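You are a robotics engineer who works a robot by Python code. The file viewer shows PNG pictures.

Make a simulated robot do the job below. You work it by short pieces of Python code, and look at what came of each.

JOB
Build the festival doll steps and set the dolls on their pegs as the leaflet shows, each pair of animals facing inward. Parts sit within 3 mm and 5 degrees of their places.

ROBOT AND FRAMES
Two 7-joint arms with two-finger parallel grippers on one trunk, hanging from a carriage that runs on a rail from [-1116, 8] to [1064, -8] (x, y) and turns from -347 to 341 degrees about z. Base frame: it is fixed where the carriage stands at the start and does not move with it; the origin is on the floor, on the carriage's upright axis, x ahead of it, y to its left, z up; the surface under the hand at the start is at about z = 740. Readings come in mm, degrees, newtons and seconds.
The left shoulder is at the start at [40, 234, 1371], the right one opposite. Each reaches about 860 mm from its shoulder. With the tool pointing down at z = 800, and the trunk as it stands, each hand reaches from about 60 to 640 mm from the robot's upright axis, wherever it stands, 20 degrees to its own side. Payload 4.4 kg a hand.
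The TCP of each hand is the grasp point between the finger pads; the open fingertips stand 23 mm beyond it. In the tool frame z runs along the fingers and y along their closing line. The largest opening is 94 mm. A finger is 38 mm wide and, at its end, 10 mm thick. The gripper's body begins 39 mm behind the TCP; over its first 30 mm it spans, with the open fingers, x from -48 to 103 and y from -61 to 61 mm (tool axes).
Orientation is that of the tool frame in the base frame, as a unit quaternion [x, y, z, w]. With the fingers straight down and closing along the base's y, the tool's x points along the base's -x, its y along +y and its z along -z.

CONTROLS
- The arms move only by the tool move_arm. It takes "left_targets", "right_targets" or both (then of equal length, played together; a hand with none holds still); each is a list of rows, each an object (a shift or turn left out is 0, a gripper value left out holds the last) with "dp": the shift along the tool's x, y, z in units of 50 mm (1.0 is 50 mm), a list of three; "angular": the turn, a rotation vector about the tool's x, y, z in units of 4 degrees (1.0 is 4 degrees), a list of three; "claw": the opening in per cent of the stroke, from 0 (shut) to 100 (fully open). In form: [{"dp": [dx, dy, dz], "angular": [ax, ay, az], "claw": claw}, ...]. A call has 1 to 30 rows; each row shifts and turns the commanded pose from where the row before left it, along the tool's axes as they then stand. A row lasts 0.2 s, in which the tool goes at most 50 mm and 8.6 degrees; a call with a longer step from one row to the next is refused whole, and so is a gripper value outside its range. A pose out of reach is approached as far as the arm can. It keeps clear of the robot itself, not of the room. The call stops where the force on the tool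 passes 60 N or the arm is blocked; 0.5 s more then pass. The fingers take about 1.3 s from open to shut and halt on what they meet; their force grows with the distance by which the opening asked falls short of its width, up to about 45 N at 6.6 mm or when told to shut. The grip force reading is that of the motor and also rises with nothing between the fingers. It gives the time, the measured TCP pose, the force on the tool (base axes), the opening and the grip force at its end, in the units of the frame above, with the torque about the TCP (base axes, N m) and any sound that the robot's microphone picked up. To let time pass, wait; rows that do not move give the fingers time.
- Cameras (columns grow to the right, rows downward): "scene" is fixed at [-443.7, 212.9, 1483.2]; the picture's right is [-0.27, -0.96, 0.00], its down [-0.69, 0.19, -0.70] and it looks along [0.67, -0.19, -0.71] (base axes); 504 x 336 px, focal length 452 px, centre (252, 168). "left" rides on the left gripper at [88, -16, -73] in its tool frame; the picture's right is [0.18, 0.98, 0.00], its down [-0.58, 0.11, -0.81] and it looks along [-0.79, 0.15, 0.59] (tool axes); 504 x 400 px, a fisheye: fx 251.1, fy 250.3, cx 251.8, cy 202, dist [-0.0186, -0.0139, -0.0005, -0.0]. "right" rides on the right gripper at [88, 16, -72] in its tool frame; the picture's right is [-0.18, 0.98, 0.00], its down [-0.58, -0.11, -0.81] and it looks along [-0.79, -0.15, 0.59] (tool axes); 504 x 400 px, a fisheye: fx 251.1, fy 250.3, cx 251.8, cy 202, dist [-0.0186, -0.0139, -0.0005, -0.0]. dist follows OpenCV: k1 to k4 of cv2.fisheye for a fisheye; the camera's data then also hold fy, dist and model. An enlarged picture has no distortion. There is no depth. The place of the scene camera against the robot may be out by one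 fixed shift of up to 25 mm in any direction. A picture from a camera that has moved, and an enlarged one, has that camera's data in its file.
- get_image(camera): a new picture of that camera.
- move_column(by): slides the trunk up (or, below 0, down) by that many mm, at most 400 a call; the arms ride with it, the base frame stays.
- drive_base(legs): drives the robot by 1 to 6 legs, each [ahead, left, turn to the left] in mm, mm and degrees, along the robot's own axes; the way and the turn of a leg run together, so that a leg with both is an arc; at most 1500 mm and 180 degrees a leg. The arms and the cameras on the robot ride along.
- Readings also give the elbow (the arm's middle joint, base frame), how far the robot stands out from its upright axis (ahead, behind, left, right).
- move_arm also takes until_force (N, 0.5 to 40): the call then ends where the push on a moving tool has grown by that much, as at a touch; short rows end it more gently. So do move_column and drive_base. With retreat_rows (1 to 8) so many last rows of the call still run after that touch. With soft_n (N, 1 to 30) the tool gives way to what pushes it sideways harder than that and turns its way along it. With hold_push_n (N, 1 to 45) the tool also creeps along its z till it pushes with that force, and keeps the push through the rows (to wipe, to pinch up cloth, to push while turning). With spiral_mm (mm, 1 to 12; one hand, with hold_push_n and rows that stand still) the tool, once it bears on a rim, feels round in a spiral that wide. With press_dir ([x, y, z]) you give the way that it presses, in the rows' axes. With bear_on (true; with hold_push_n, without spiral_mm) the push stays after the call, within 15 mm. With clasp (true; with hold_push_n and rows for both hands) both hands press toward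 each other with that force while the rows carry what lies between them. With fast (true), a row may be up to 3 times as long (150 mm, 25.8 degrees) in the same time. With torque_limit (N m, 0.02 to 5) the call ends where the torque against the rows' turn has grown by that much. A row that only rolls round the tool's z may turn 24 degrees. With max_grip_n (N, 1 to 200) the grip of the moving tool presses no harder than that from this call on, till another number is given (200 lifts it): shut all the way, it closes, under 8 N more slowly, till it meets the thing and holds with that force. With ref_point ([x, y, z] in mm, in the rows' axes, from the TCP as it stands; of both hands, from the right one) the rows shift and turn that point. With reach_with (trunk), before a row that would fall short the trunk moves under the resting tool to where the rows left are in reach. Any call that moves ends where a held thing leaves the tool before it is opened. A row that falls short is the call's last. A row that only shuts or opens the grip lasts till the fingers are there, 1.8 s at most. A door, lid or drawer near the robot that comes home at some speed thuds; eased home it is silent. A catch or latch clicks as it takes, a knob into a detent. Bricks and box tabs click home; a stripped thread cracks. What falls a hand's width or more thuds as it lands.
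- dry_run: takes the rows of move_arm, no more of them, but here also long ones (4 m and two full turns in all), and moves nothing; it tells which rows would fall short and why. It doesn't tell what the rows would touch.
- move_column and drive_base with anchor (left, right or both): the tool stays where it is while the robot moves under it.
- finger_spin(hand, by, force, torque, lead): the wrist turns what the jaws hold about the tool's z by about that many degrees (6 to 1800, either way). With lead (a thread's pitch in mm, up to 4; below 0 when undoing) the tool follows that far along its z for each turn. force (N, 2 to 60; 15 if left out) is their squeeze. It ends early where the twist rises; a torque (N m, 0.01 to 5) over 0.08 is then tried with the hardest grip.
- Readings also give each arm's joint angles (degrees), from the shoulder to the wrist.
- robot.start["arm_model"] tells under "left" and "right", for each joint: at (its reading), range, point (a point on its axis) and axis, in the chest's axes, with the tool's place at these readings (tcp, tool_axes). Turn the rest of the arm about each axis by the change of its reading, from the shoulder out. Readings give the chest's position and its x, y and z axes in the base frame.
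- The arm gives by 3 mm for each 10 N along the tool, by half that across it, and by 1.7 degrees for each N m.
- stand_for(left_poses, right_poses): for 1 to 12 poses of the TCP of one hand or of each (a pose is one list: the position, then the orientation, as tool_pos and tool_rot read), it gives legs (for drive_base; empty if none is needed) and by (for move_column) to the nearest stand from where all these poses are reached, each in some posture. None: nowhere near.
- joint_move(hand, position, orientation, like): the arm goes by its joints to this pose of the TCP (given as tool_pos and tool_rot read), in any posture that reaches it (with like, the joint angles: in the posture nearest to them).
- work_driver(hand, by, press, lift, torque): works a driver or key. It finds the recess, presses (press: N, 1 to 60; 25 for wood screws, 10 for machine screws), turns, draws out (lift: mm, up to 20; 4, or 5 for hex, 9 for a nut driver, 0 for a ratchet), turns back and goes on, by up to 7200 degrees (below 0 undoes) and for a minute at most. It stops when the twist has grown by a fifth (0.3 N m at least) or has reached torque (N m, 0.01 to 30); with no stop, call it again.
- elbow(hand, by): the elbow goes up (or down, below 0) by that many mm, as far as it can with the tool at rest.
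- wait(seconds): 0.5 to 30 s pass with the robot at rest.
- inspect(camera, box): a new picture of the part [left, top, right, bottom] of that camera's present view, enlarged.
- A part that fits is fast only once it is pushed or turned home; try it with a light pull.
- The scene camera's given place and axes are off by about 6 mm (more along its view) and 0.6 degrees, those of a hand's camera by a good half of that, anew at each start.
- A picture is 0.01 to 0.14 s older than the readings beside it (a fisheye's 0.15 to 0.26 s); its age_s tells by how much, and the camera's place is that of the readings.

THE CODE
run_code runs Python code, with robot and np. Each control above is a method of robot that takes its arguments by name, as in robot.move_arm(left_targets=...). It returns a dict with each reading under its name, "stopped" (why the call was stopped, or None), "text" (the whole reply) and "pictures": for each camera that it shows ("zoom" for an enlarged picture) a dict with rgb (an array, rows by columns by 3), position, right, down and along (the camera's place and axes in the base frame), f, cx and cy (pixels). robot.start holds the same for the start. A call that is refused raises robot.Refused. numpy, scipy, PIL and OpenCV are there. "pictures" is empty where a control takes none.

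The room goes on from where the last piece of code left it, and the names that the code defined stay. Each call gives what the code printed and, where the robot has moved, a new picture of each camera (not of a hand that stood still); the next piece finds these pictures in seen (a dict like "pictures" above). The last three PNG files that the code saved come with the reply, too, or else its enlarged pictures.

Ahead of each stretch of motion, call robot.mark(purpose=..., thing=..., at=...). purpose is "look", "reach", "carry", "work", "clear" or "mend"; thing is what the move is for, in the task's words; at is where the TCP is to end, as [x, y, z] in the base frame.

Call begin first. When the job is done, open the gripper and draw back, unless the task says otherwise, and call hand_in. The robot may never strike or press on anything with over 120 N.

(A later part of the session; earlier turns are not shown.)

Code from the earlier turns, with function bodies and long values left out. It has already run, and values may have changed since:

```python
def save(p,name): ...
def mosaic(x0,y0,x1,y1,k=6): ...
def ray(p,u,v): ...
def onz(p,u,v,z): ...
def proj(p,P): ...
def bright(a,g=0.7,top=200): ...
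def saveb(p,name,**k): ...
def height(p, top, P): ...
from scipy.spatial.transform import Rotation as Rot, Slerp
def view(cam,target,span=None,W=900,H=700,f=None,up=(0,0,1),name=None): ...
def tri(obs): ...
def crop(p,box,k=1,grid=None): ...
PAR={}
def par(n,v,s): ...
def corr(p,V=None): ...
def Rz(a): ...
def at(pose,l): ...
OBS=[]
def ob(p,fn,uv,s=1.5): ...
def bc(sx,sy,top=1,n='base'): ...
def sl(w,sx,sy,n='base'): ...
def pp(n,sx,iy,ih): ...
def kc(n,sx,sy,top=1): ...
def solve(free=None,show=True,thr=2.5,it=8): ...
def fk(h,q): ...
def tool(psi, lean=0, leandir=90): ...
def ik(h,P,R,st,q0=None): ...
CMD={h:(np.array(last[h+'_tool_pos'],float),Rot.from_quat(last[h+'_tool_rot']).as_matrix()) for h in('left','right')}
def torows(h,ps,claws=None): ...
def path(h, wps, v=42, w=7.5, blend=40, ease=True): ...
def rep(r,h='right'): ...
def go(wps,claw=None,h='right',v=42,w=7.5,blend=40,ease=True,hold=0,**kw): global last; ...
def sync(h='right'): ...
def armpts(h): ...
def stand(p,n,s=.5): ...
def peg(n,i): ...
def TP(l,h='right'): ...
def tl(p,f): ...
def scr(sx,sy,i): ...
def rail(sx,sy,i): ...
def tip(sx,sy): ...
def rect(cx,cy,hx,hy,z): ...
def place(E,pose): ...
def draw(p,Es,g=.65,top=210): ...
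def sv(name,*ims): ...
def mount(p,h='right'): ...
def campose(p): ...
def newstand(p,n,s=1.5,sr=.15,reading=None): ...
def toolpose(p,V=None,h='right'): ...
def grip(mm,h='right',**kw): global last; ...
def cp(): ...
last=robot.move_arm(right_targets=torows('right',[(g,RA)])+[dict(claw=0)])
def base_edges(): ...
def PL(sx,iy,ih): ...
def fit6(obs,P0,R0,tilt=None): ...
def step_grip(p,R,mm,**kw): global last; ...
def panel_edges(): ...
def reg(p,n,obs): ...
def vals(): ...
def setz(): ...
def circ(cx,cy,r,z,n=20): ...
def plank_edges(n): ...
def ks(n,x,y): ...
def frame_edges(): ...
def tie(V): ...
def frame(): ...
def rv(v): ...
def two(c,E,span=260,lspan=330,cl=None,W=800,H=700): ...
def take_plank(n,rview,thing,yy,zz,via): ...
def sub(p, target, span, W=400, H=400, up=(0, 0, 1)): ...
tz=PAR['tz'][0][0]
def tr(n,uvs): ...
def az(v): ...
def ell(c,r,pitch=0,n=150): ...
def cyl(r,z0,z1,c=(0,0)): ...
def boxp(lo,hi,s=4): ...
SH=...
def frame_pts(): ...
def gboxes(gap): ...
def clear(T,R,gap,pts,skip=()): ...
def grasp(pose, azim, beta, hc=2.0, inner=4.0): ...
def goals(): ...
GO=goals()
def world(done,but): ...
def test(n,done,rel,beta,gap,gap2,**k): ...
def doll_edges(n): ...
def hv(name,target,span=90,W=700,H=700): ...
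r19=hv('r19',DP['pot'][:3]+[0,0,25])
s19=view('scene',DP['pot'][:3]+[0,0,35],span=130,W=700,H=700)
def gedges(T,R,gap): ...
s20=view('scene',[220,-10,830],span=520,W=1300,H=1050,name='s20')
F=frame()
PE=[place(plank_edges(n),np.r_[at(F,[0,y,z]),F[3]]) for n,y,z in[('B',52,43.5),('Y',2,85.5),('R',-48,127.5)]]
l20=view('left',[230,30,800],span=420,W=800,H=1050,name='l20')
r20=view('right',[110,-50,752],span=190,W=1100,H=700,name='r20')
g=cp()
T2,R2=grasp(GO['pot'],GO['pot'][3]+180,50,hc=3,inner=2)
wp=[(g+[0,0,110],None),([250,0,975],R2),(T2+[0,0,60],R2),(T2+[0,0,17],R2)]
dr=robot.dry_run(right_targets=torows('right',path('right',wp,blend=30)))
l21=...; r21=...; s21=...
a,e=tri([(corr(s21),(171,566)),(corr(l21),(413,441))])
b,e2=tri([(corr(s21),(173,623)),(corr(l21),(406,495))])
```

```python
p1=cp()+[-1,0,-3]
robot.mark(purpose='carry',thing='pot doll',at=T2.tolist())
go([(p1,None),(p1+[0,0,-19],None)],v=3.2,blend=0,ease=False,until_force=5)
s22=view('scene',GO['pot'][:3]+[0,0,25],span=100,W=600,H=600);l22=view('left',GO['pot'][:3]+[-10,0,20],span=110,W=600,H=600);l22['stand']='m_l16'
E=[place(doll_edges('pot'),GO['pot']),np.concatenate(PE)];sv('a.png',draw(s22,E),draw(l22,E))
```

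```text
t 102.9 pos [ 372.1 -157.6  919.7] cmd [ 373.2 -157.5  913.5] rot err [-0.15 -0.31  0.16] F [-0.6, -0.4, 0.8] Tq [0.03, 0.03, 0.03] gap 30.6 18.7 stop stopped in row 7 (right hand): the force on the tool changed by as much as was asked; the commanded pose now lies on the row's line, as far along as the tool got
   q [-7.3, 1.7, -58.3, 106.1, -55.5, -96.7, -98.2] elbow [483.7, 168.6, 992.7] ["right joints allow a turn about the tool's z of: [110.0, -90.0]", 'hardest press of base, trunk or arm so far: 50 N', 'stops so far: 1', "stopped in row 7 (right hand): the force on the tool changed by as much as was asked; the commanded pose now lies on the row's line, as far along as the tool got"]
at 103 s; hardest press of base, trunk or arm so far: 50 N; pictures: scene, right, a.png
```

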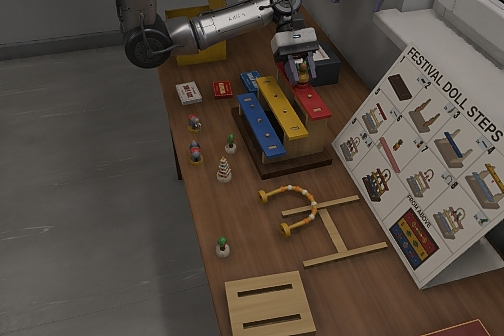

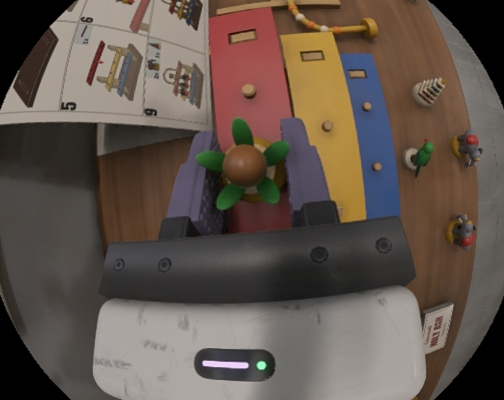

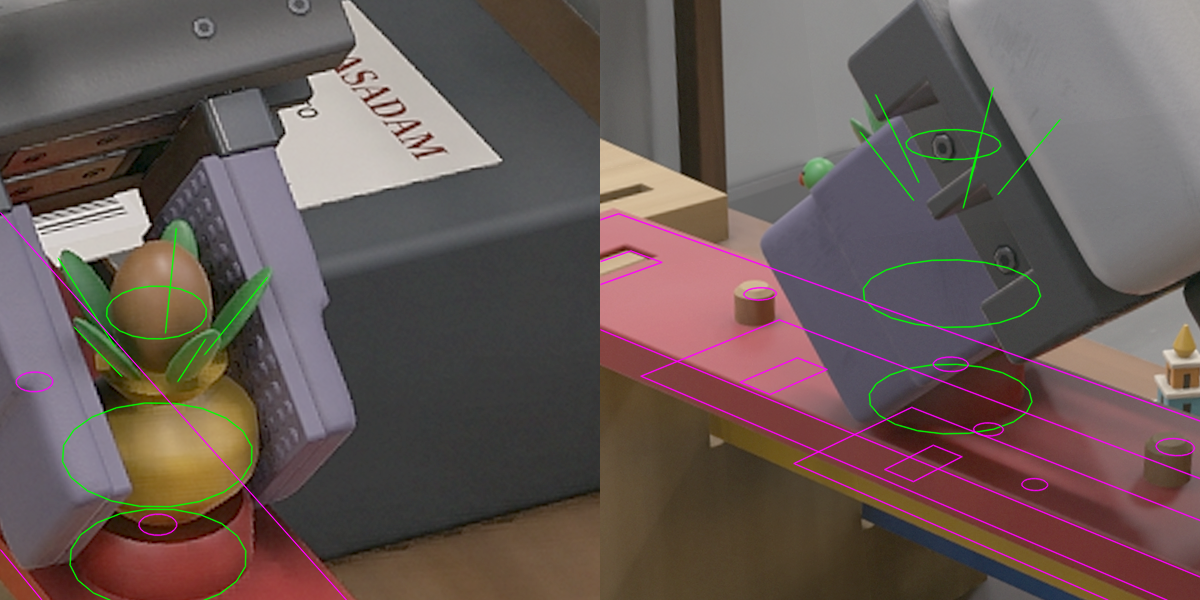

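```python
B3=np.array([tri([(corr(s20),a),(corr(r20),b)])[0] for a,b in zip([(729,738),(766,729),(807,735),(847,750),(877,778),(898,812),(902,847),(889,881),(860,905),(613,789),(741,963)],[(141,338),(157,283),(212,238),(291,204),(384,183),(479,179),(568,189),(644,215),(693,254),(170,566),(829,438)])])
AL=np.array([[50*np.cos(a),0,54+43.3*np.sin(a)] for a in np.linspace(0,np.pi,9)]+[[50,0,0],[-50,0,0]])
Ra=Rot.align_vectors(B3-B3.mean(0),AL-AL.mean(0))[0].as_matrix();Pa=B3.mean(0)-Ra@AL.mean(0)
print(Pa,np.array2string(Ra,precision=3));print((B3-Pa)@Ra);print(B3)
for uv in [(727,860),(738,874),(1125,756),(1136,769),(923,843),(962,834)]: print(onz(corr(s20),*uv,751.5))
CMD['right']=(np.array([372.8,-157.5,919.]),CMD['right'][1])
GO=goals();RG=Rz(GO['arch'][3])
for sx in(1,-1):
  for camup in(0,1):
    for beta in(50,65):
        Rl_=tool(270 if camup else 90,beta,90);Tl=np.array([sx*50,0,33])-Rl_@[0,0,13]
        Tp,Rp_=Pa+Ra@Tl,Ra@Rl_;Tq,Rq=GO['arch'][:3]+RG@Tl,RG@Rl_
        a,b=ik('right',Tp,Rp_,(616,214.6,0)),ik('right',Tq,Rq,(616,214.6,0));print(sx,camup,beta,'pick',a[0].round(),round(a[1],1),a[2].round(),'place',b[0].round(),round(b[1],1),b[2].round())
```

```text
[120.  -11.2 754.2] [[ 0.984 -0.012  0.18 ]
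 [ 0.18   0.045 -0.983]
 [ 0.004  0.999  0.047]]
[[ 50.1  -0.1  55.3]
 [ 46.2   0.2  70.9]
 [ 35.   -0.2  84.1]
 [ 19.1  -0.3  93.5]
 [ -0.    0.3  95.7]
 [-19.   -0.2  93.3]
 [-35.    0.2  84.4]
 [-46.3   0.1  70.8]
 [-50.1   0.1  54.9]
 [ 50.3   0.2   0.3]
 [-50.2  -0.2   0.6]]
[[ 179.1  -56.5  756.9]
 [ 178.1  -72.6  757.9]
 [ 169.5  -87.5  758.1]
 [ 155.6  -99.7  758.4]
 [ 137.1 -105.2  759. ]
 [ 118.  -106.3  758.3]
 [ 100.7 -100.5  758.2]
 [  87.1  -89.2  757.4]
 [  80.5  -74.2  756.6]
 [ 169.4   -2.4  754.6]
 [  70.7  -20.9  753.8]]
[122.3 -34.7 751.5]
[114.2 -36.4 751.5]
[ 121.8 -211.3  751.5]
[ 113.8 -212.3  751.5]
[ 105.4 -112.4  751.5]
[ 104.7 -129.2  751.5]
1 0 50 pick [  30.   19.  -72.   66.   30. -100.  -14.] 0.0 [ 239.  139. 1061.] place [ -8.  26. -55. 123.   5. -47.   4.] 0.0 [ 392.  304. 1024.]
1 0 65 pick [ 26.  26. -66.  77.  31. -90. -16.] 0.0 [ 238.  189. 1061.] place [-27.  13. -32. 118.  37. -33. -47.] 0.0 [ 530.  305. 1029.]
1 1 50 pick [  20.   14.  -51.   66.    9. -104.  154.] 0.0 [ 292.  142. 1030.] place [-16.  20. -45. 123.  11. -48. 169.] 0.0 [ 452.  302. 1018.]
1 1 65 pick [ 16.  20. -47.  77.  16. -95. 153.] 0.0 [ 293.  188. 1029.] place [-27.  13. -32. 118.  37. -33. 133.] 0.0 [ 530.  305. 1029.]
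-1 0 50 pick [ 38.  12. -69.  41.  29. -90. -29.] 0.0 [ 224.   75. 1085.] place [ -6.  26. -40. 118.  28. -48. -15.] 0.0 [ 376.  296. 1024.]
-1 0 65 pick [ 34.  21. -62.  56.  32. -84. -29.] 0.0 [ 215.  136. 1078.] place [-17.  16. -24. 114.  51. -39. -50.] 0.0 [ 464.  288. 1014.]
-1 1 50 pick [ 38.  12. -69.  41.  29. -90. 151.] 0.0 [ 224.   75. 1085.] place [ -5.  27. -41. 118.  27. -47. 167.] 0.0 [ 367.  297. 1026.]
-1 1 65 pick [ 31.  19. -56.  56.  27. -85. 148.] 0.0 [ 227.  136. 1070.] place [-17.  16. -25. 114.  51. -38. 130.] 0.0 [ 462.  289. 1014.]
at 103 s; hardest press of base, trunk or arm so far: 50 N; pictures: none, as the robot has not moved
```

```python
def gboxes(gap):
    h=gap/2;return {'f+':([-19,h,-26],[19,h+10,23]),'f-':([-19,-h-10,-26],[19,-h,23]),'t+':([-19,h,-26],[19,h+13,5]),'t-':([-19,-h-13,-26],[19,-h,5]),'c+':([-21,h+2,-39],[21,h+14,-25]),'c-':([-21,-h-14,-39],[21,-h-2,-25]),'rail':([-27.5,-47,-59],[27.5,47,-39]),'body':([-28,-49,-98],[28,49,-58]),'box':([-48,-18,-98],[-26,18,-48]),'cam':([68,-3,-93],[108,35,-51]),'arm':([30,0,-115],[88,22,-75]),'wrist':([-50,-50,-210],[50,50,-115])}
LEAF=np.array([[x,-226-148*t,739+270*t] for x in np.arange(-115,311,12.) for t in np.linspace(0,1,25)])
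REST=np.concatenate([boxp([113,-212,739],[123,-35,751.5]),boxp([-16,-212,739],[-6,-35,751.5]),boxp([-10,-132,739],[115,-114,746]),boxp([-145,-15,739],[-10,130,760],8)])
Tl_=np.array(last['left_tool_pos']);Rl0=Rot.from_quat(last['left_tool_rot']).as_matrix();LH=np.concatenate([boxp(lo,hi,12) for lo,hi in gboxes(94).values()])@Rl0.T+Tl_
def check(ps,gap,W,held=None):
    out=[]
    for T,R in ps:
        w={m:clear(T,R,gap,p) for m,p in W.items()};m=min(w,key=lambda m:w[m][1]);s=f'{m}/{w[m][0]}:{w[m][1]:.0f}'
        if held is not None:
            from scipy.spatial import cKDTree
            s+=f'({cKDTree(np.concatenate(list(W.values()))).query(held@R.T+T)[0].min():.0f})'
        out.append(s)
    print(len(ps),' '.join(out))
azA=az(Ra[:,2]);Rp_=tool(azA+180,43,azA);cor=Pa+Ra@[-50,0,35.5];cor[2]=tz+5.5;Tp=cor-Rp_@[-19,0,23]
ARCH_L=SH['arch']@Ra.T+Pa;print('own',clear(Tp,Rp_,9.4,ARCH_L),clear(Tp,Rp_,22,ARCH_L),Tp)
W=world(['pot'],'arch');W.update(leaf=LEAF,rest=REST,left=LH,arch=ARCH_L)
R0=CMD['right'][1]
wp=[(cp()+[20,0,75],None),([230,-60,975],tool(145,46,-35)),(Tp+[0,0,130],Rp_),(Tp+[0,0,26],Rp_)]
ps=path('right',wp,v=38,w=6.5,blend=[20,60,40]);check(ps[:6],46,W);check(ps[6:],22,W)
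print(robot.dry_run(right_targets=torows('right',ps+[(Tp,Rp_)]))['text'])
```

```text
own ('f-', 0.2) ('f+', 2.9) [ 77.5 -56.9 774.6]
6 pot/f+:6 pot/f+:6 pot/f-:20 pot/f-:18 pot/f-:27 pot/box:37
14 pot/box:43 pot/box:61 pot/box:77 frame/box:79 frame/box:75 frame/box:74 frame/box:78 frame/box:92 frame/wrist:99 arch/f-:107 arch/f-:77 arch/f+:45 arch/f+:24 arch/f-:14
every row is in reach
at 103 s; hardest press of base, trunk or arm so far: 50 N; pictures: scene
```

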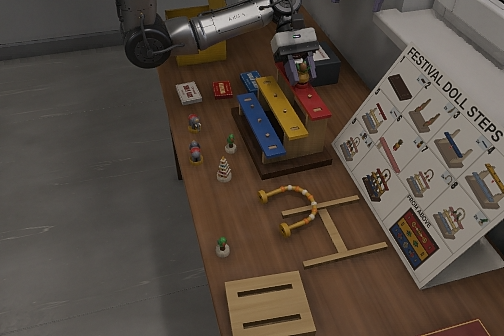

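```python
robot.mark(purpose='clear',thing='pot doll',at=(cp()+[20,0,80]).tolist())
grip(50)
go([(cp()+[20,0,80],None)],v=30)
robot.mark(purpose='reach',thing='arch',at=Tp.tolist())
go([([230,-60,985],wp[1][1])]+wp[2:],claw=24,v=38,w=6.5,blend=[60,40])
AE=doll_edges('arch')@Ra.T+Pa
r23=hv('r23',Pa+Ra@[-15,0,40],span=190,W=1000,H=800);s23=view('scene',Tp+[0,0,5],span=160,W=800,H=800);s23['stand']='n_r23'
sv('a.png',draw(r23,[AE]),draw(s23,[AE,gedges(*toolpose(r23),24)[:24]]));print(toolpose(r23)[0]-cp())
```

```text
t 103.7 pos [ 372.1 -157.6  919.6] cmd [ 372.8 -157.5  919. ] rot err [-0.15 -0.31  0.16] F [0.5, -1.3, 0.6] Tq [-0.03, 0.0, -0.02] gap 49.8 0.1 stop None
   q [-7.3, 1.7, -58.3, 106.1, -55.5, -96.7, -98.1] elbow [483.7, 168.6, 992.7] ["right joints allow a turn about the tool's z of: [110.0, -90.0]", 'hardest press of base, trunk or arm so far: 50 N', 'stops so far: 1']
t 105.1 pos [ 394.3 -159.1  998.5] cmd [ 392.8 -157.5  999. ] rot err [-0.1  -0.46  0.27] F [0.2, -0.3, -0.3] Tq [0.01, 0.02, 0.02] gap 49.8 0.1 stop None
   q [-13.1, -5.1, -57.0, 116.8, -65.0, -99.5, -112.0] elbow [539.9, 156.8, 1004.2] ["right joints allow a turn about the tool's z of: [40.0, -70.0]", 'hardest press of base, trunk or arm so far: 50 N', 'stops so far: 1']
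t 109.1 pos [ 76.5 -57.9 797.9] cmd [ 77.5 -56.9 800.6] rot err [-0.01 -0.28  0.04] F [0.1, 0.1, 0.4] Tq [-0.03, 0.02, -0.03] gap 22.9 0.0 stop None
   q [23.7, -8.9, 4.7, 49.2, -48.2, -94.3, -59.1] elbow [335.3, 18.2, 1044.4] ["right joints allow a turn about the tool's z of: [100.0, -120.0]", 'hardest press of base, trunk or arm so far: 50 N', 'stops so far: 1']
[-0.2 -1.  -2.1]
at 109 s; hardest press of base, trunk or arm so far: 50 N; pictures: scene, right, a.png
```

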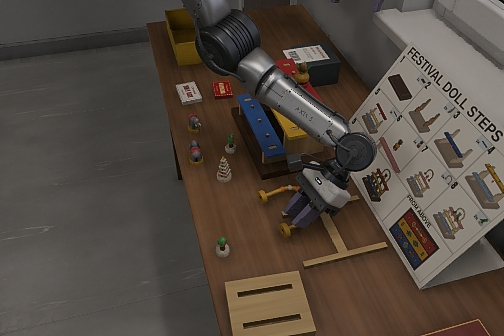

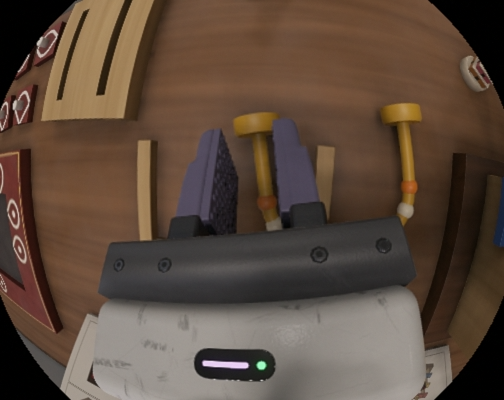

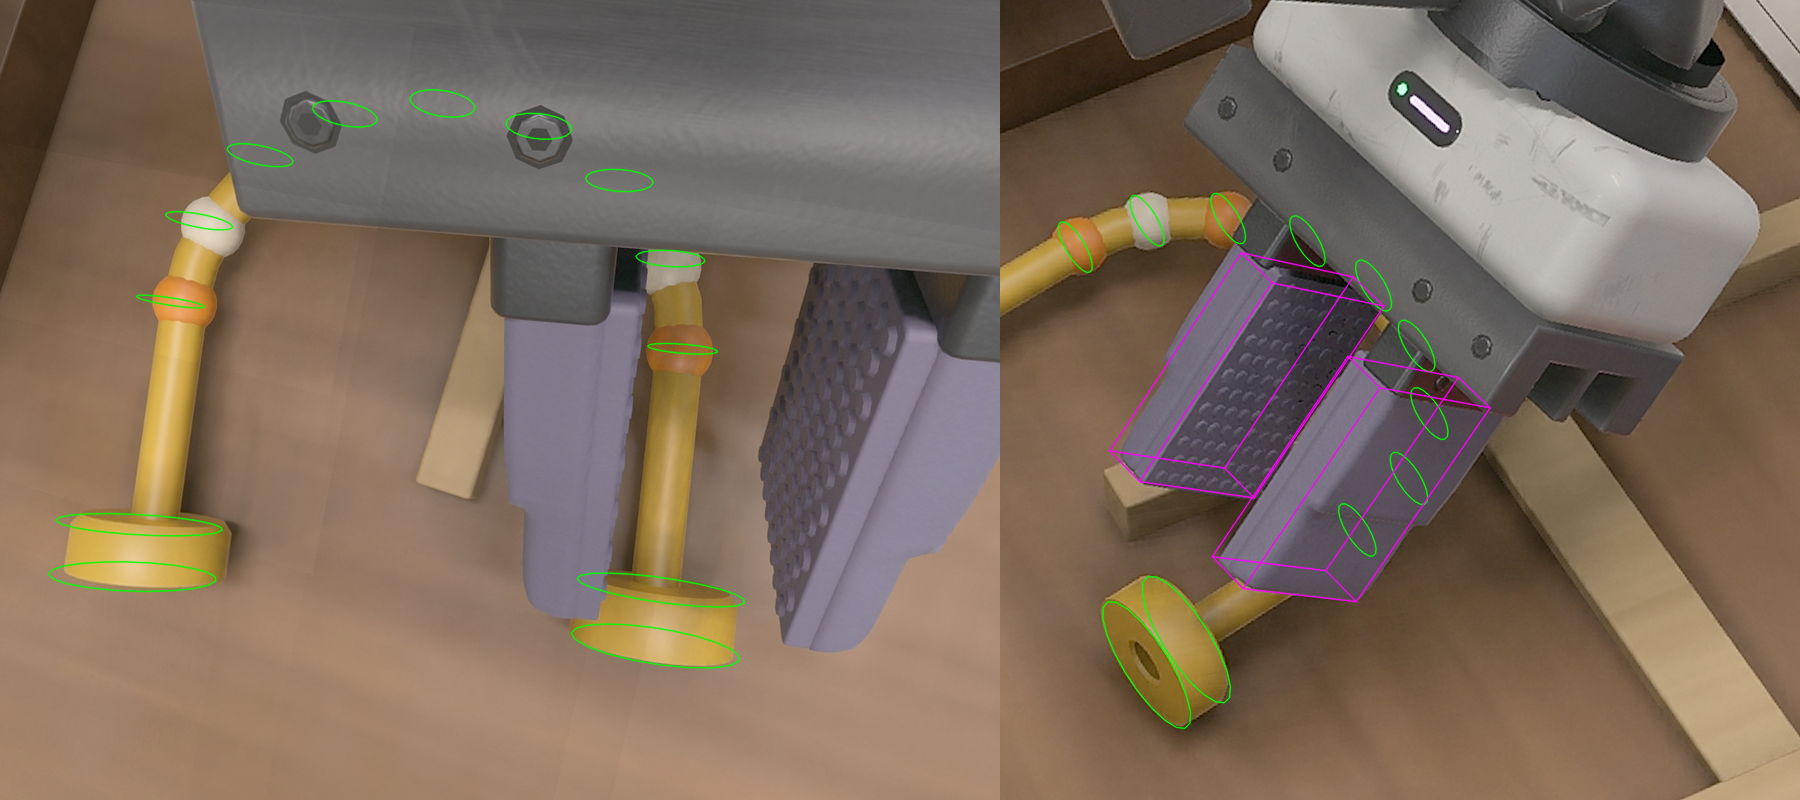

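```python
par('arch',[0]*6,[3]*3+[2]*3);Pa0,Ra0=Pa.copy(),Ra.copy()
AL=np.array([[50,0,55],[46.2,0,70.8],[35.2,0,84.2],[19.1,0,93.2],[0,0,96],[-19.1,0,93.2],[-35.2,0,84.2],[-46.2,0,70.8],[-50,0,55],[50,0,0],[-50,0,0]])
def ab(i): return lambda V: Pa0+V['arch'][:3]+rv(V['arch'][3:])@Ra0@AL[i]
for i,(a,b) in enumerate(zip([(729,738),(766,729),(807,735),(847,750),(877,778),(898,812),(902,847),(889,881),(860,905),(613,789),(741,963)],[(141,338),(157,283),(212,238),(291,204),(384,183),(479,179),(568,189),(644,215),(693,254),(170,566),(829,438)])): ob(s20,ab(i),a,1.2);ob(r20,ab(i),b,2)
for i,uv in[(0,(184,300)),(1,(212,226)),(8,(679,349))]: ob(r23,ab(i),uv,2)
for i,uv in[(0,(79,242)),(1,(148,221)),(10,(145,660))]: ob(s23,ab(i),uv,2)
for f,uv in[(scr(1,1,1),(228,107)),(scr(1,1,2),(283,160)),(scr(1,-1,2),(423,290)),(scr(1,-1,1),(483,346))]: ob(s23,tl(s23,f),uv,1.5)
s19['stand']='n_r19'
for f,uv in[(scr(1,1,2),(94,162)),(scr(1,-1,2),(329,147)),(scr(1,-1,1),(424,140))]: ob(s19,tl(s19,f),uv,1.5)
solve(show=['arch','n_r23','n_r19','right','scene','tz','base','scr'],thr=3.2)
Pa=Pa0+PAR['arch'][0][:3];Ra=rv(PAR['arch'][0][3:])@Ra0;tz=PAR['tz'][0][0]
azA=az(Ra[:,2]);Rp_=tool(azA+180,43,azA);cor=Pa+Ra@[-50,0,35.5];print(cor);cor[2]-=10.5;Tp=cor-Rp_@[-19,0,23]
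T,R=toolpose(r23);print(T,Tp-T,Rot.from_matrix(Rp_@R.T).as_rotvec(degrees=True))
```

```text
scene [ -5.65 -10.94   8.84  -0.69  -0.62  -0.5 ] +- [0.91 1.04 1.12 0.05 0.05 0.07]
right [-0.05  2.57  0.62  0.46 -0.36  0.15] +- [0.14 0.38 0.34 0.1  0.08 0.06]
tz [739.3] +- [0.69]
base [ 365.7  -109.83  758.59    1.5 ] +- [0.51 0.49 0.65 0.08]
scr [ 27.18  39.14  21.51 -48.08] +- [0.23 0.13 0.08 0.43]
n_r19 [-0.73 -0.75 -0.85 -0.15  0.07  0.24] +- [0.61 0.44 0.61 0.11 0.13 0.11]
n_r23 [-0.96 -0.58 -0.37 -0.1  -0.42  0.11] +- [0.56 0.47 0.62 0.13 0.12 0.12]
arch [ 0.33  0.1   0.39  0.15  0.21 -0.06] +- [0.58 0.44 0.73 0.21 0.2  0.14]
rms 0.86 [(77, [902.0, 213.0], [3.7, 1.0]), (85, [1100.0, 432.0], [-4.0, 1.4]), (92, [1096.0, 308.0], [-4.1, 2.7]), (242, [184.0, 300.0], [-9.5, 0.1]), (243, [212.0, 226.0], [-9.2, -1.9])]
[ 77.4 -55.  756.1]
[ 77.  -58.4 798.8] [  0.8   1.7 -23.4] [ 0.   0.7 -0.2]
at 109 s; hardest press of base, trunk or arm so far: 50 N; pictures: none, as the robot has not moved
```

```python
g=cp()+(Tp-T);R1=rv([0,.4,-.15])@CMD['right'][1]
go([(g+[0,0,15],R1),(g,R1)],v=6,blend=0,ease=False,until_force=4)
r24=hv('r24',Pa+Ra@[-15,0,40],span=170,W=1000,H=700);s24=view('scene',Tp+[0,0,0],span=130,W=800,H=700);s24['stand']='n_r24'
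AE=doll_edges('arch')@Ra.T+Pa
sv('a.png',draw(r24,[AE]),draw(s24,[AE,gedges(Tp,Rp_,23)[:24]]));print(toolpose(r24)[0]-Tp)
```

```text
t 110.5 pos [ 78.6 -55.3 775.5] cmd [ 78.2 -55.2 777.2] rot err [ 0.13 -0.15 -0.22] F [0.8, 0.2, -0.4] Tq [-0.04, -0.02, 0.0] gap 22.9 0.1 stop None
   q [25.6, -8.4, 4.9, 41.8, -47.9, -90.6, -54.6] elbow [322.8, 12.6, 1048.2] ["right joints allow a turn about the tool's z of: [200.0, -130.0]", 'hardest press of base, trunk or arm so far: 50 N', 'stops so far: 1']
[1.7 1.1 0.9]
at 110 s; hardest press of base, trunk or arm so far: 50 N; pictures: scene, right, a.png
```

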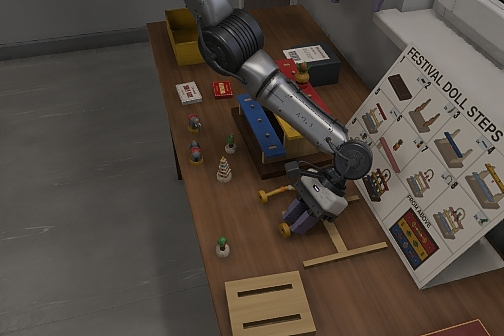

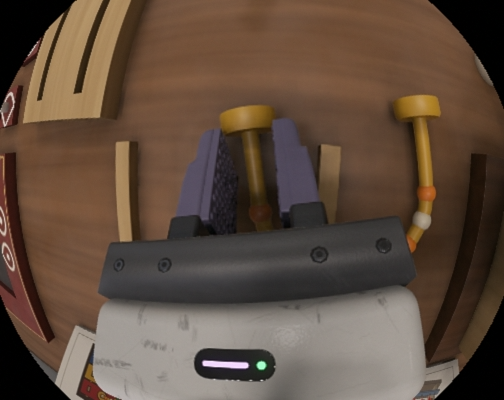

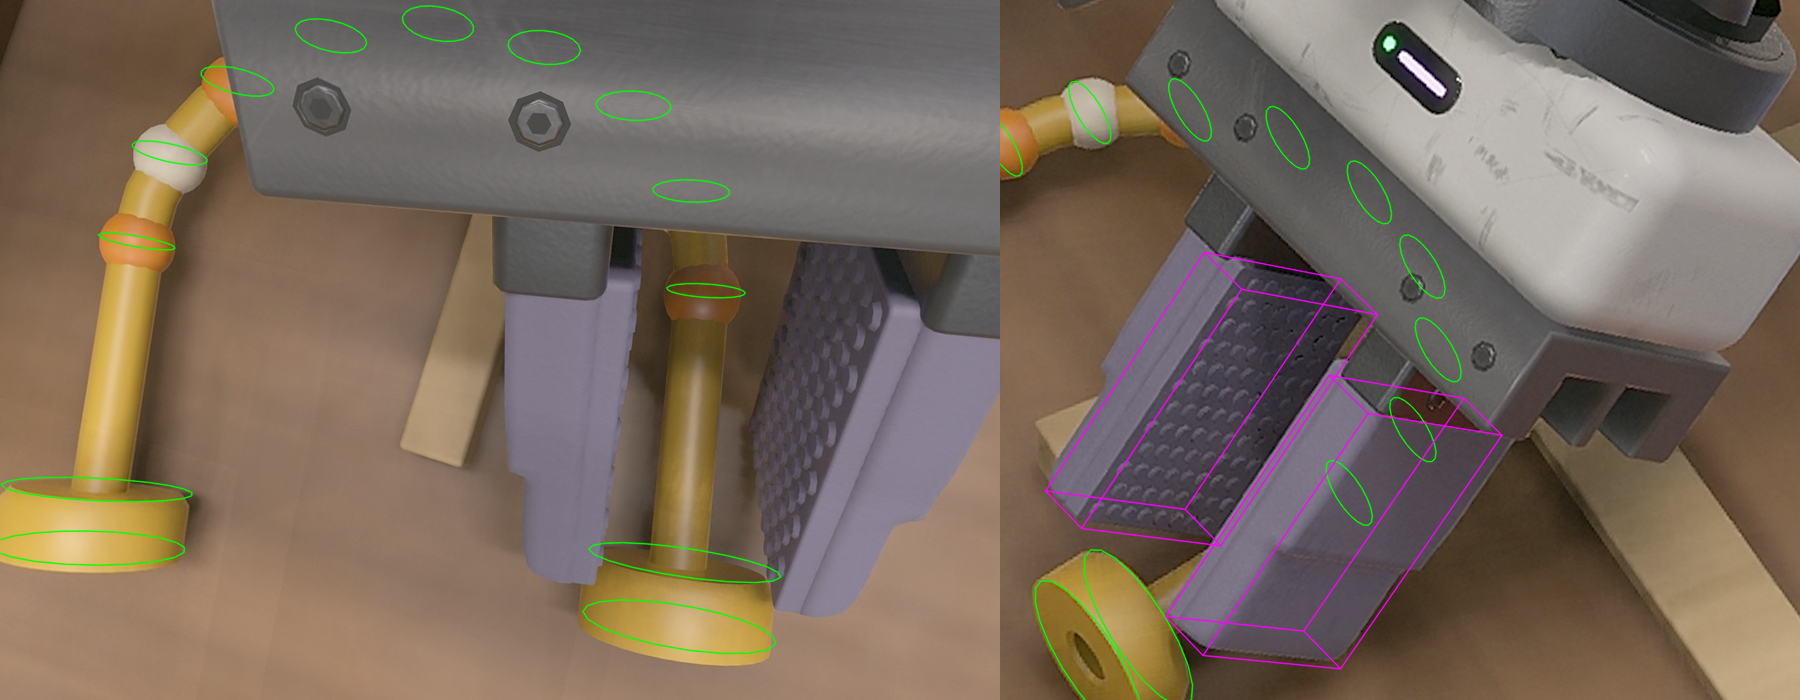

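```python
grip(0,max_grip_n=200);g=cp()
GO=goals();RG=Rz(GO['arch'][3]);Tq=GO['arch'][:3]+RG@Ra.T@(Tp-Pa);Rq=RG@Ra.T@Rp_;HELD=(SH['arch']@Ra.T+Pa-Tp)@Rp_
W=world(['pot'],'arch');W.update(leaf=LEAF,rest=REST,left=LH)
wp=[(g+[0,0,70],None),([190,-50,965],Rq),(Tq+[-2,60,35],Rq)]
ps=path('right',wp,v=36,w=6.5,blend=[25,40]);check(ps,9,W,HELD);print(Tq)
dr=robot.dry_run(right_targets=torows('right',ps+[(Tq+[0,0,17],Rq),(Tq,Rq)]));print(dr['text'])
if 7<last['right_finger_gap']<10.5 and 'every row' in dr['text']:
    robot.mark(purpose='carry',thing='arch',at=Tq.tolist())
    go(wp,v=36,w=6.5,blend=[25,40])
```

```text
t 111.2 pos [ 78.7 -55.4 775.5] cmd [ 78.2 -55.2 777.2] rot err [ 0.13 -0.15 -0.22] F [0.2, -0.8, 0.0] Tq [0.02, 0.01, -0.01] gap 7.4 45.1 stop None
   q [25.6, -8.4, 4.9, 41.8, -47.9, -90.6, -54.6] elbow [322.8, 12.6, 1048.2] ["right joints allow a turn about the tool's z of: [200.0, -130.0]", 'hardest press of base, trunk or arm so far: 50 N', 'stops so far: 1']
22 rest/f+:22(13) rest/f+:35(35) rest/f+:65(59) rest/f+:74(53) rest/f+:82(47) rest/f+:91(42) rest/f+:100(41) frame/rail:101(42) frame/rail:102(45) frame/f+:105(45) frame/f+:102(43) frame/f+:100(43) frame/f+:101(45) frame/f+:98(50) frame/f+:96(57) frame/f+:96(65) frame/f+:96(63) frame/f+:90(62) frame/f+:83(47) pot/f+:75(42) pot/f+:55(43) pot/f+:47(41)
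[ 316.7 -140.   924.3]
every row is in reach
t 116.0 pos [317.  -81.9 960.3] cmd [314.7 -80.  959.3] rot err [ 0.12 -0.23 -0.  ] F [-1.1, 0.0, -0.6] Tq [0.0, 0.03, 0.0] gap 7.4 44.7 stop None
   q [-25.9, -9.8, -0.4, 131.1, 29.8, -83.2, -60.5] elbow [593.3, 186.2, 1025.7] ["right joints allow a turn about the tool's z of: [0.0, -270.0]", 'hardest press of base, trunk or arm so far: 50 N', 'stops so far: 1']
at 116 s; hardest press of base, trunk or arm so far: 50 N; pictures: scene, right
```

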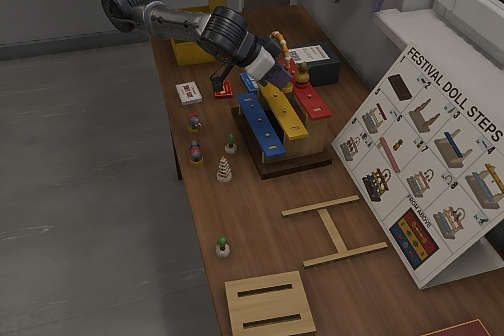

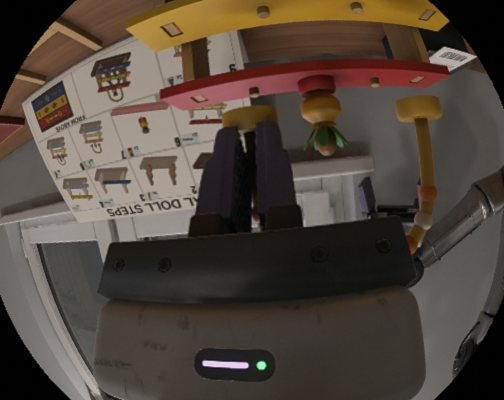

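```python
wp=[(Tq+[-1.5,1.5,17],Rq)];ps=path('right',wp,v=20);check(ps+[(Tq,Rq)],9,W,HELD);print(clear(Tq,Rq,20,W['pot']))
if clear(Tq,Rq,20,W['pot'])[1]>5:
    go(wp,v=20)
    c=GO['arch'][:3]
    r25=view('right',c+[0,0,12],span=190,W=1400,H=600,name='r25');newstand(r25,'r25',1)
    s25=view('scene',c+[0,0,50],span=150,W=800,H=950,name='s25');l25=view('left',c+[-15,0,45],span=200,W=1100,H=950,name='l25');l25['stand']='m_l16'
    E=[np.concatenate(PE[1:])];sv('a.png',draw(r25,E));sv('b.png',draw(s25,E),draw(l25,E))
```

```text
7 pot/f+:43(38) pot/f+:37(32) pot/f+:28(26) pot/f+:19(21) pot/f+:19(18) pot/t+:19(17) frame/f+:9(0)
('t+', 10.3)
t 117.7 pos [ 314.8 -138.5  941.1] cmd [ 315.2 -138.5  941.3] rot err [ 0.2  -0.24  0.18] F [1.1, -0.4, -1.2] Tq [-0.01, 0.05, 0.03] gap 7.4 45.0 stop None
   q [-20.7, -9.0, -8.1, 123.0, 24.7, -77.1, -55.1] elbow [565.9, 171.9, 1014.0] ["right joints allow a turn about the tool's z of: [0.0, -280.0]", 'hardest press of base, trunk or arm so far: 50 N', 'stops so far: 1']
at 118 s; hardest press of base, trunk or arm so far: 50 N; pictures: scene, right, a.png, b.png
```

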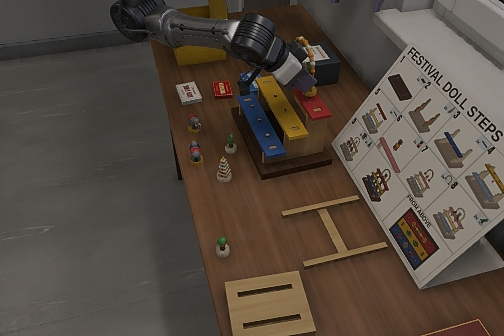

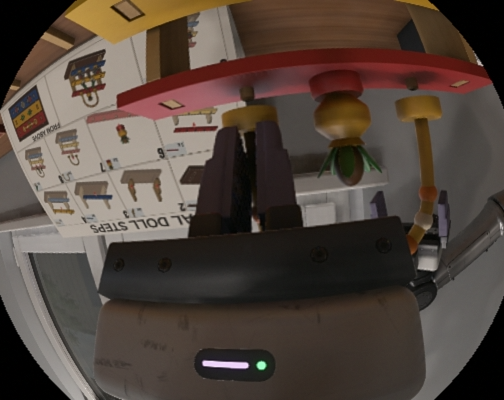

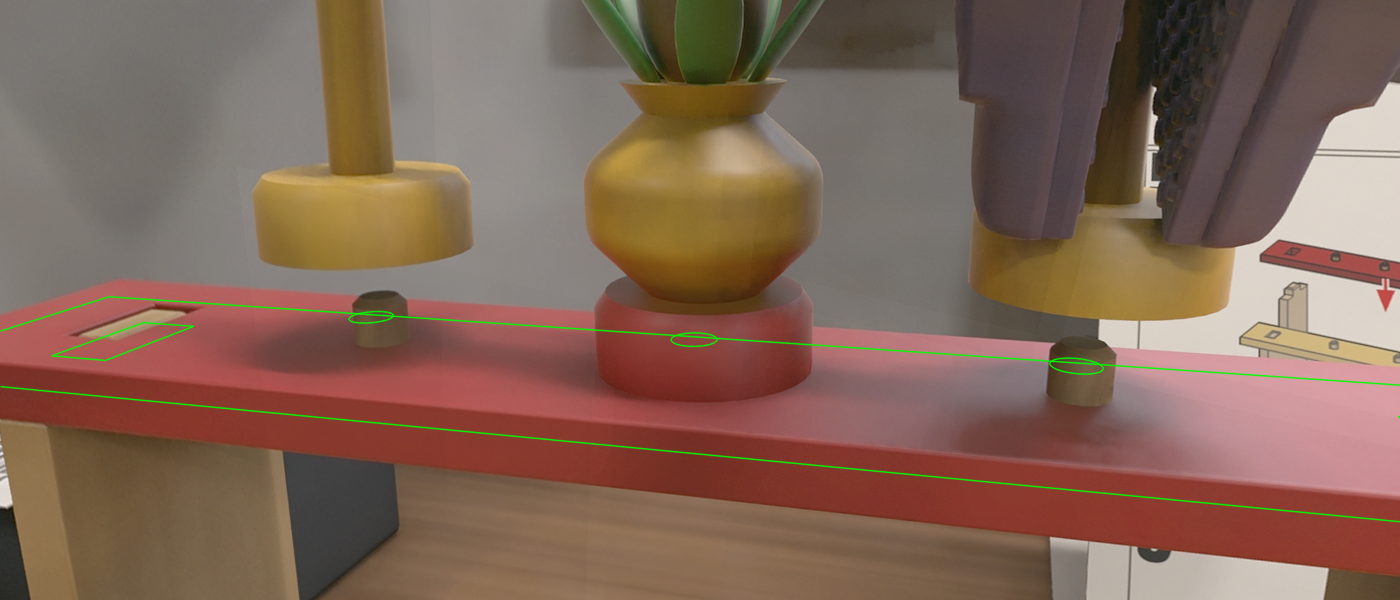

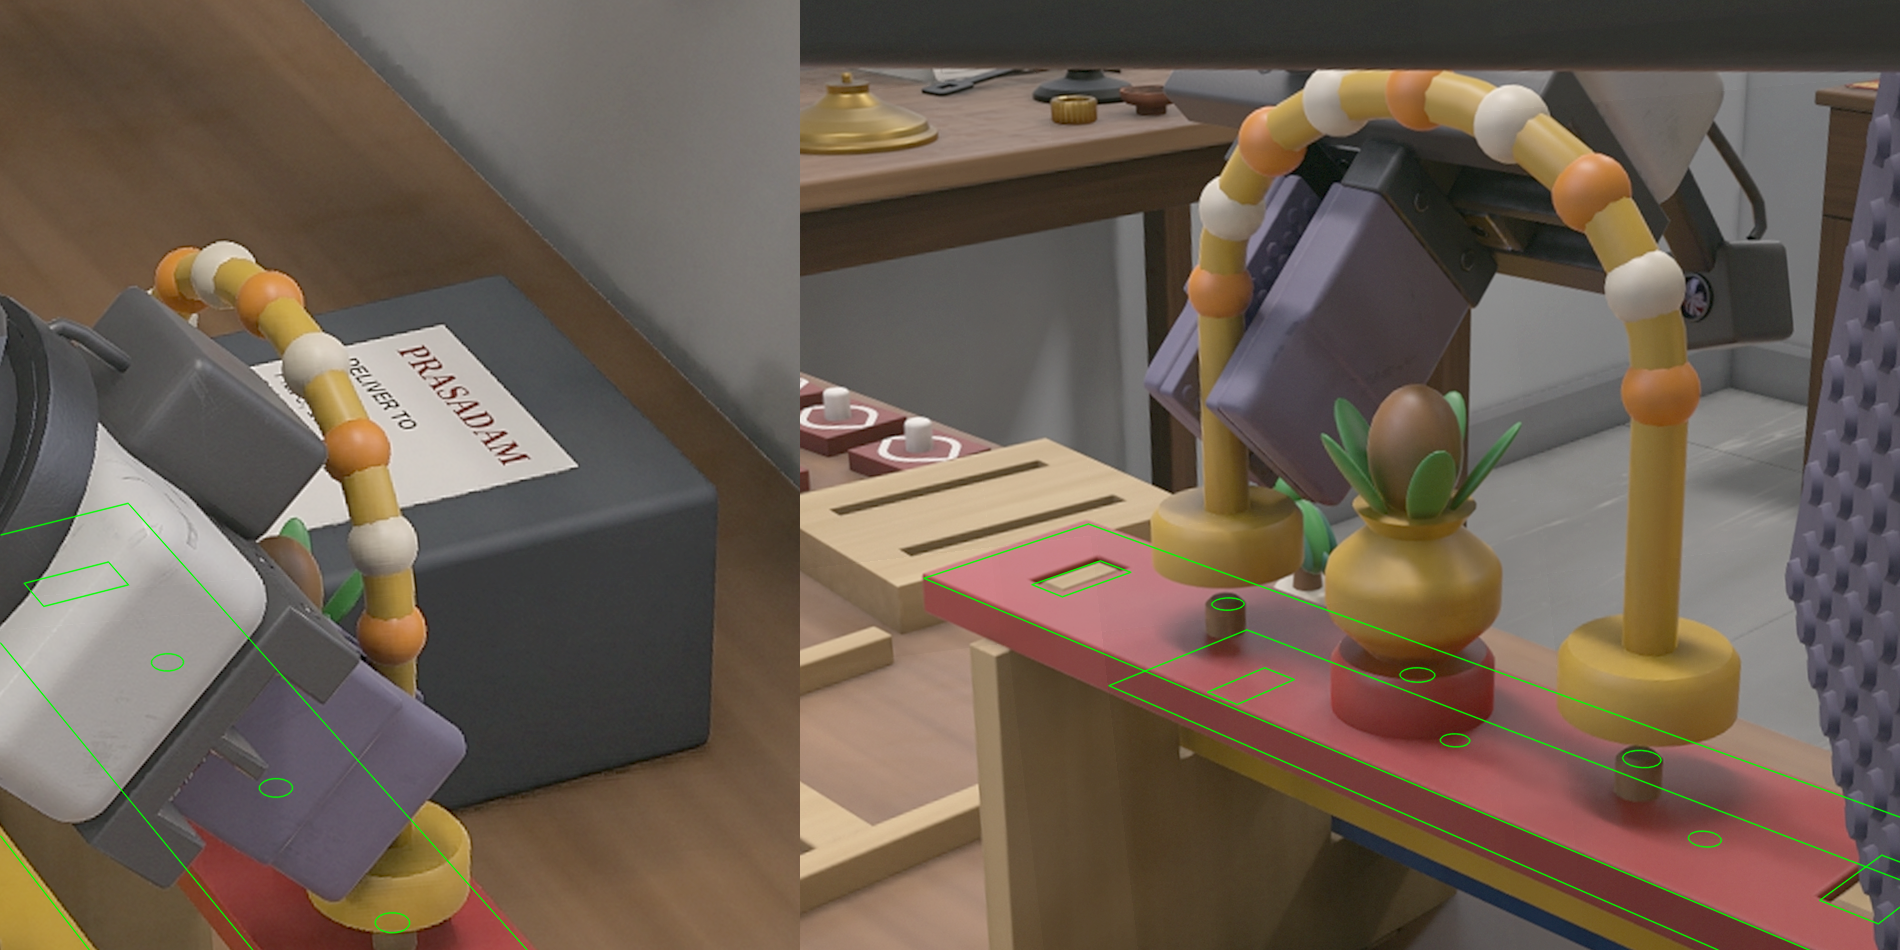

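```python
F=frame();par('RR',np.r_[at(F,[0,-48,127.5]),F[3]],[1,1,.3,.3]);par('arch2',[0]*6,[10]*3+[3]*3);stand(l25,'l25',1.5);PAR['n_l25'][2][3:]=.2
Pq0=GO['arch'][:3]+[0,0,17];RG0=RG.copy()
def a2(i): return lambda V: Pq0+V['arch2'][:3]+rv(V['arch2'][3:])@RG0@AL[i]
n0=len(OBS)
for i,uv in[(8,(421,290)),(7,(431,210)),(6,(472,143)),(5,(537,102)),(3,(711,124)),(2,(792,193)),(1,(844,288)),(0,(861,393)),(10,(428,557)),(9,(849,706))]: ob(l25,a2(i),uv,1.5)
for i,uv in[(8,(392,635)),(7,(384,547)),(6,(358,452)),(5,(315,365)),(4,(271,303)),(3,(224,272)),(2,(186,278))]: ob(s25,a2(i),uv,1.5)
for i,uv in[(9,(366,251)),(10,(1099,293))]: ob(r25,a2(i),uv,2)
for fn,uv in[(peg('RR',-1),(425,600)),(peg('RR',1),(838,755)),(kc('RR',-1,-1),(122,574)),(kc('RR',-1,1),(285,519)),(ks('RR',-100,-9.6),(231,580)),(ks('RR',-90,9.6),(328,568))]: ob(l25,fn,uv,1.5)
for fn,uv in[(peg('RR',1),(379,297)),(peg('RR',-1),(1082,343)),(kc('RR',1,-1),(121,279)),(ks('RR',100,9.6),(69,335)),(ks('RR',90,-9.6),(204,308))]: ob(r25,fn,uv,2)
ob(s25,peg('RR',-1),(394,921),2)
solve(free=['RR','arch2','n_l25','n_r25'],thr=3.2)
RR=PAR['RR'][0];V=vals()
for i,s in((9,1),(10,-1)): print(s,a2(i)(V)-at(RR,[50*s,0,0]))
print(rv(V['arch2'][3:])[:,2]*57.3)
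```

```text
n_r25 [ 1.51  1.23 -2.43  0.05  0.08  0.14] +- [0.42 0.48 0.29 0.15 0.09 0.13]
RR [ 368.2  -158.68  887.09    1.31] +- [0.42 0.32 0.24 0.14]
arch2 [ 0.35  1.71 -1.17  0.87 -0.06  0.45] +- [0.41 0.37 0.25 0.22 0.11 0.16]
n_l25 [ 1.31 -0.25  0.67 -0.04  0.08  0.16] +- [0.61 0.67 0.65 0.15 0.09 0.13]
rms 0.92 [(77, [902.0, 213.0], [3.7, 1.0]), (85, [1100.0, 432.0], [-4.0, 1.4]), (92, [1096.0, 308.0], [-4.1, 2.7]), (242, [184.0, 300.0], [-9.5, 0.1]), (243, [212.0, 226.0], [-9.2, -1.9]), (265, [392.0, 635.0], [-1.2, -5.1]), (269, [271.0, 303.0], [-0.3, 5.3]), (270, [224.0, 272.0], [1.4, 4.8]), (285, [394.0, 921.0], [-1.2, -6.3])]
1 [-0.7  3.3 15. ]
-1 [-0.6  2.  14.8]
[-0.1 -0.9 57.3]
at 118 s; hardest press of base, trunk or arm so far: 50 N; pictures: none, as the robot has not moved
```

```python
def about(pt,rot,d):
    Rr=rv(rot);return pt+Rr@(cp()-pt)+d,Rr@CMD['right'][1]
foot=cp()+(Pq0+RG0@AL[10]-(Tq+[0,0,17]))
go([about(foot,[-.6,0,-.9],np.array([1,-1.9,-5]))],v=3,ease=False,hold=1)
r26=view('right',c+[0,0,12],span=170,W=1400,H=450,name='r26');newstand(r26,'r26',1)
s26=view('scene',c+[-20,0,45],span=130,W=700,H=1050,name='s26');l26=view('left',c+[-10,0,45],span=170,W=1100,H=1050,name='l26');l26['stand']='n_l25'
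def plumb(P,h=115): return np.array([[P,P+[0,0,h]]])
sv('a.png',draw(r26,[]));sv('b.png',draw(s26,[]),draw(l26,[]))
```

```text
t 118.3 pos [ 317.9 -141.3  935.8] cmd [ 316.5 -140.   936.1] rot err [-0.08 -0.11  0.15] F [0.0, 0.0, -1.0] Tq [0.0, 0.04, -0.04] gap 7.4 45.0 stop None
   q [-21.3, -9.3, -8.1, 122.1, 25.0, -74.9, -55.6] elbow [574.8, 172.6, 1011.8] ["right joints allow a turn about the tool's z of: [0.0, -280.0]", 'hardest press of base, trunk or arm so far: 50 N', 'stops so far: 1']
at 118 s; hardest press of base, trunk or arm so far: 50 N; pictures: scene, right, a.png, b.png
```

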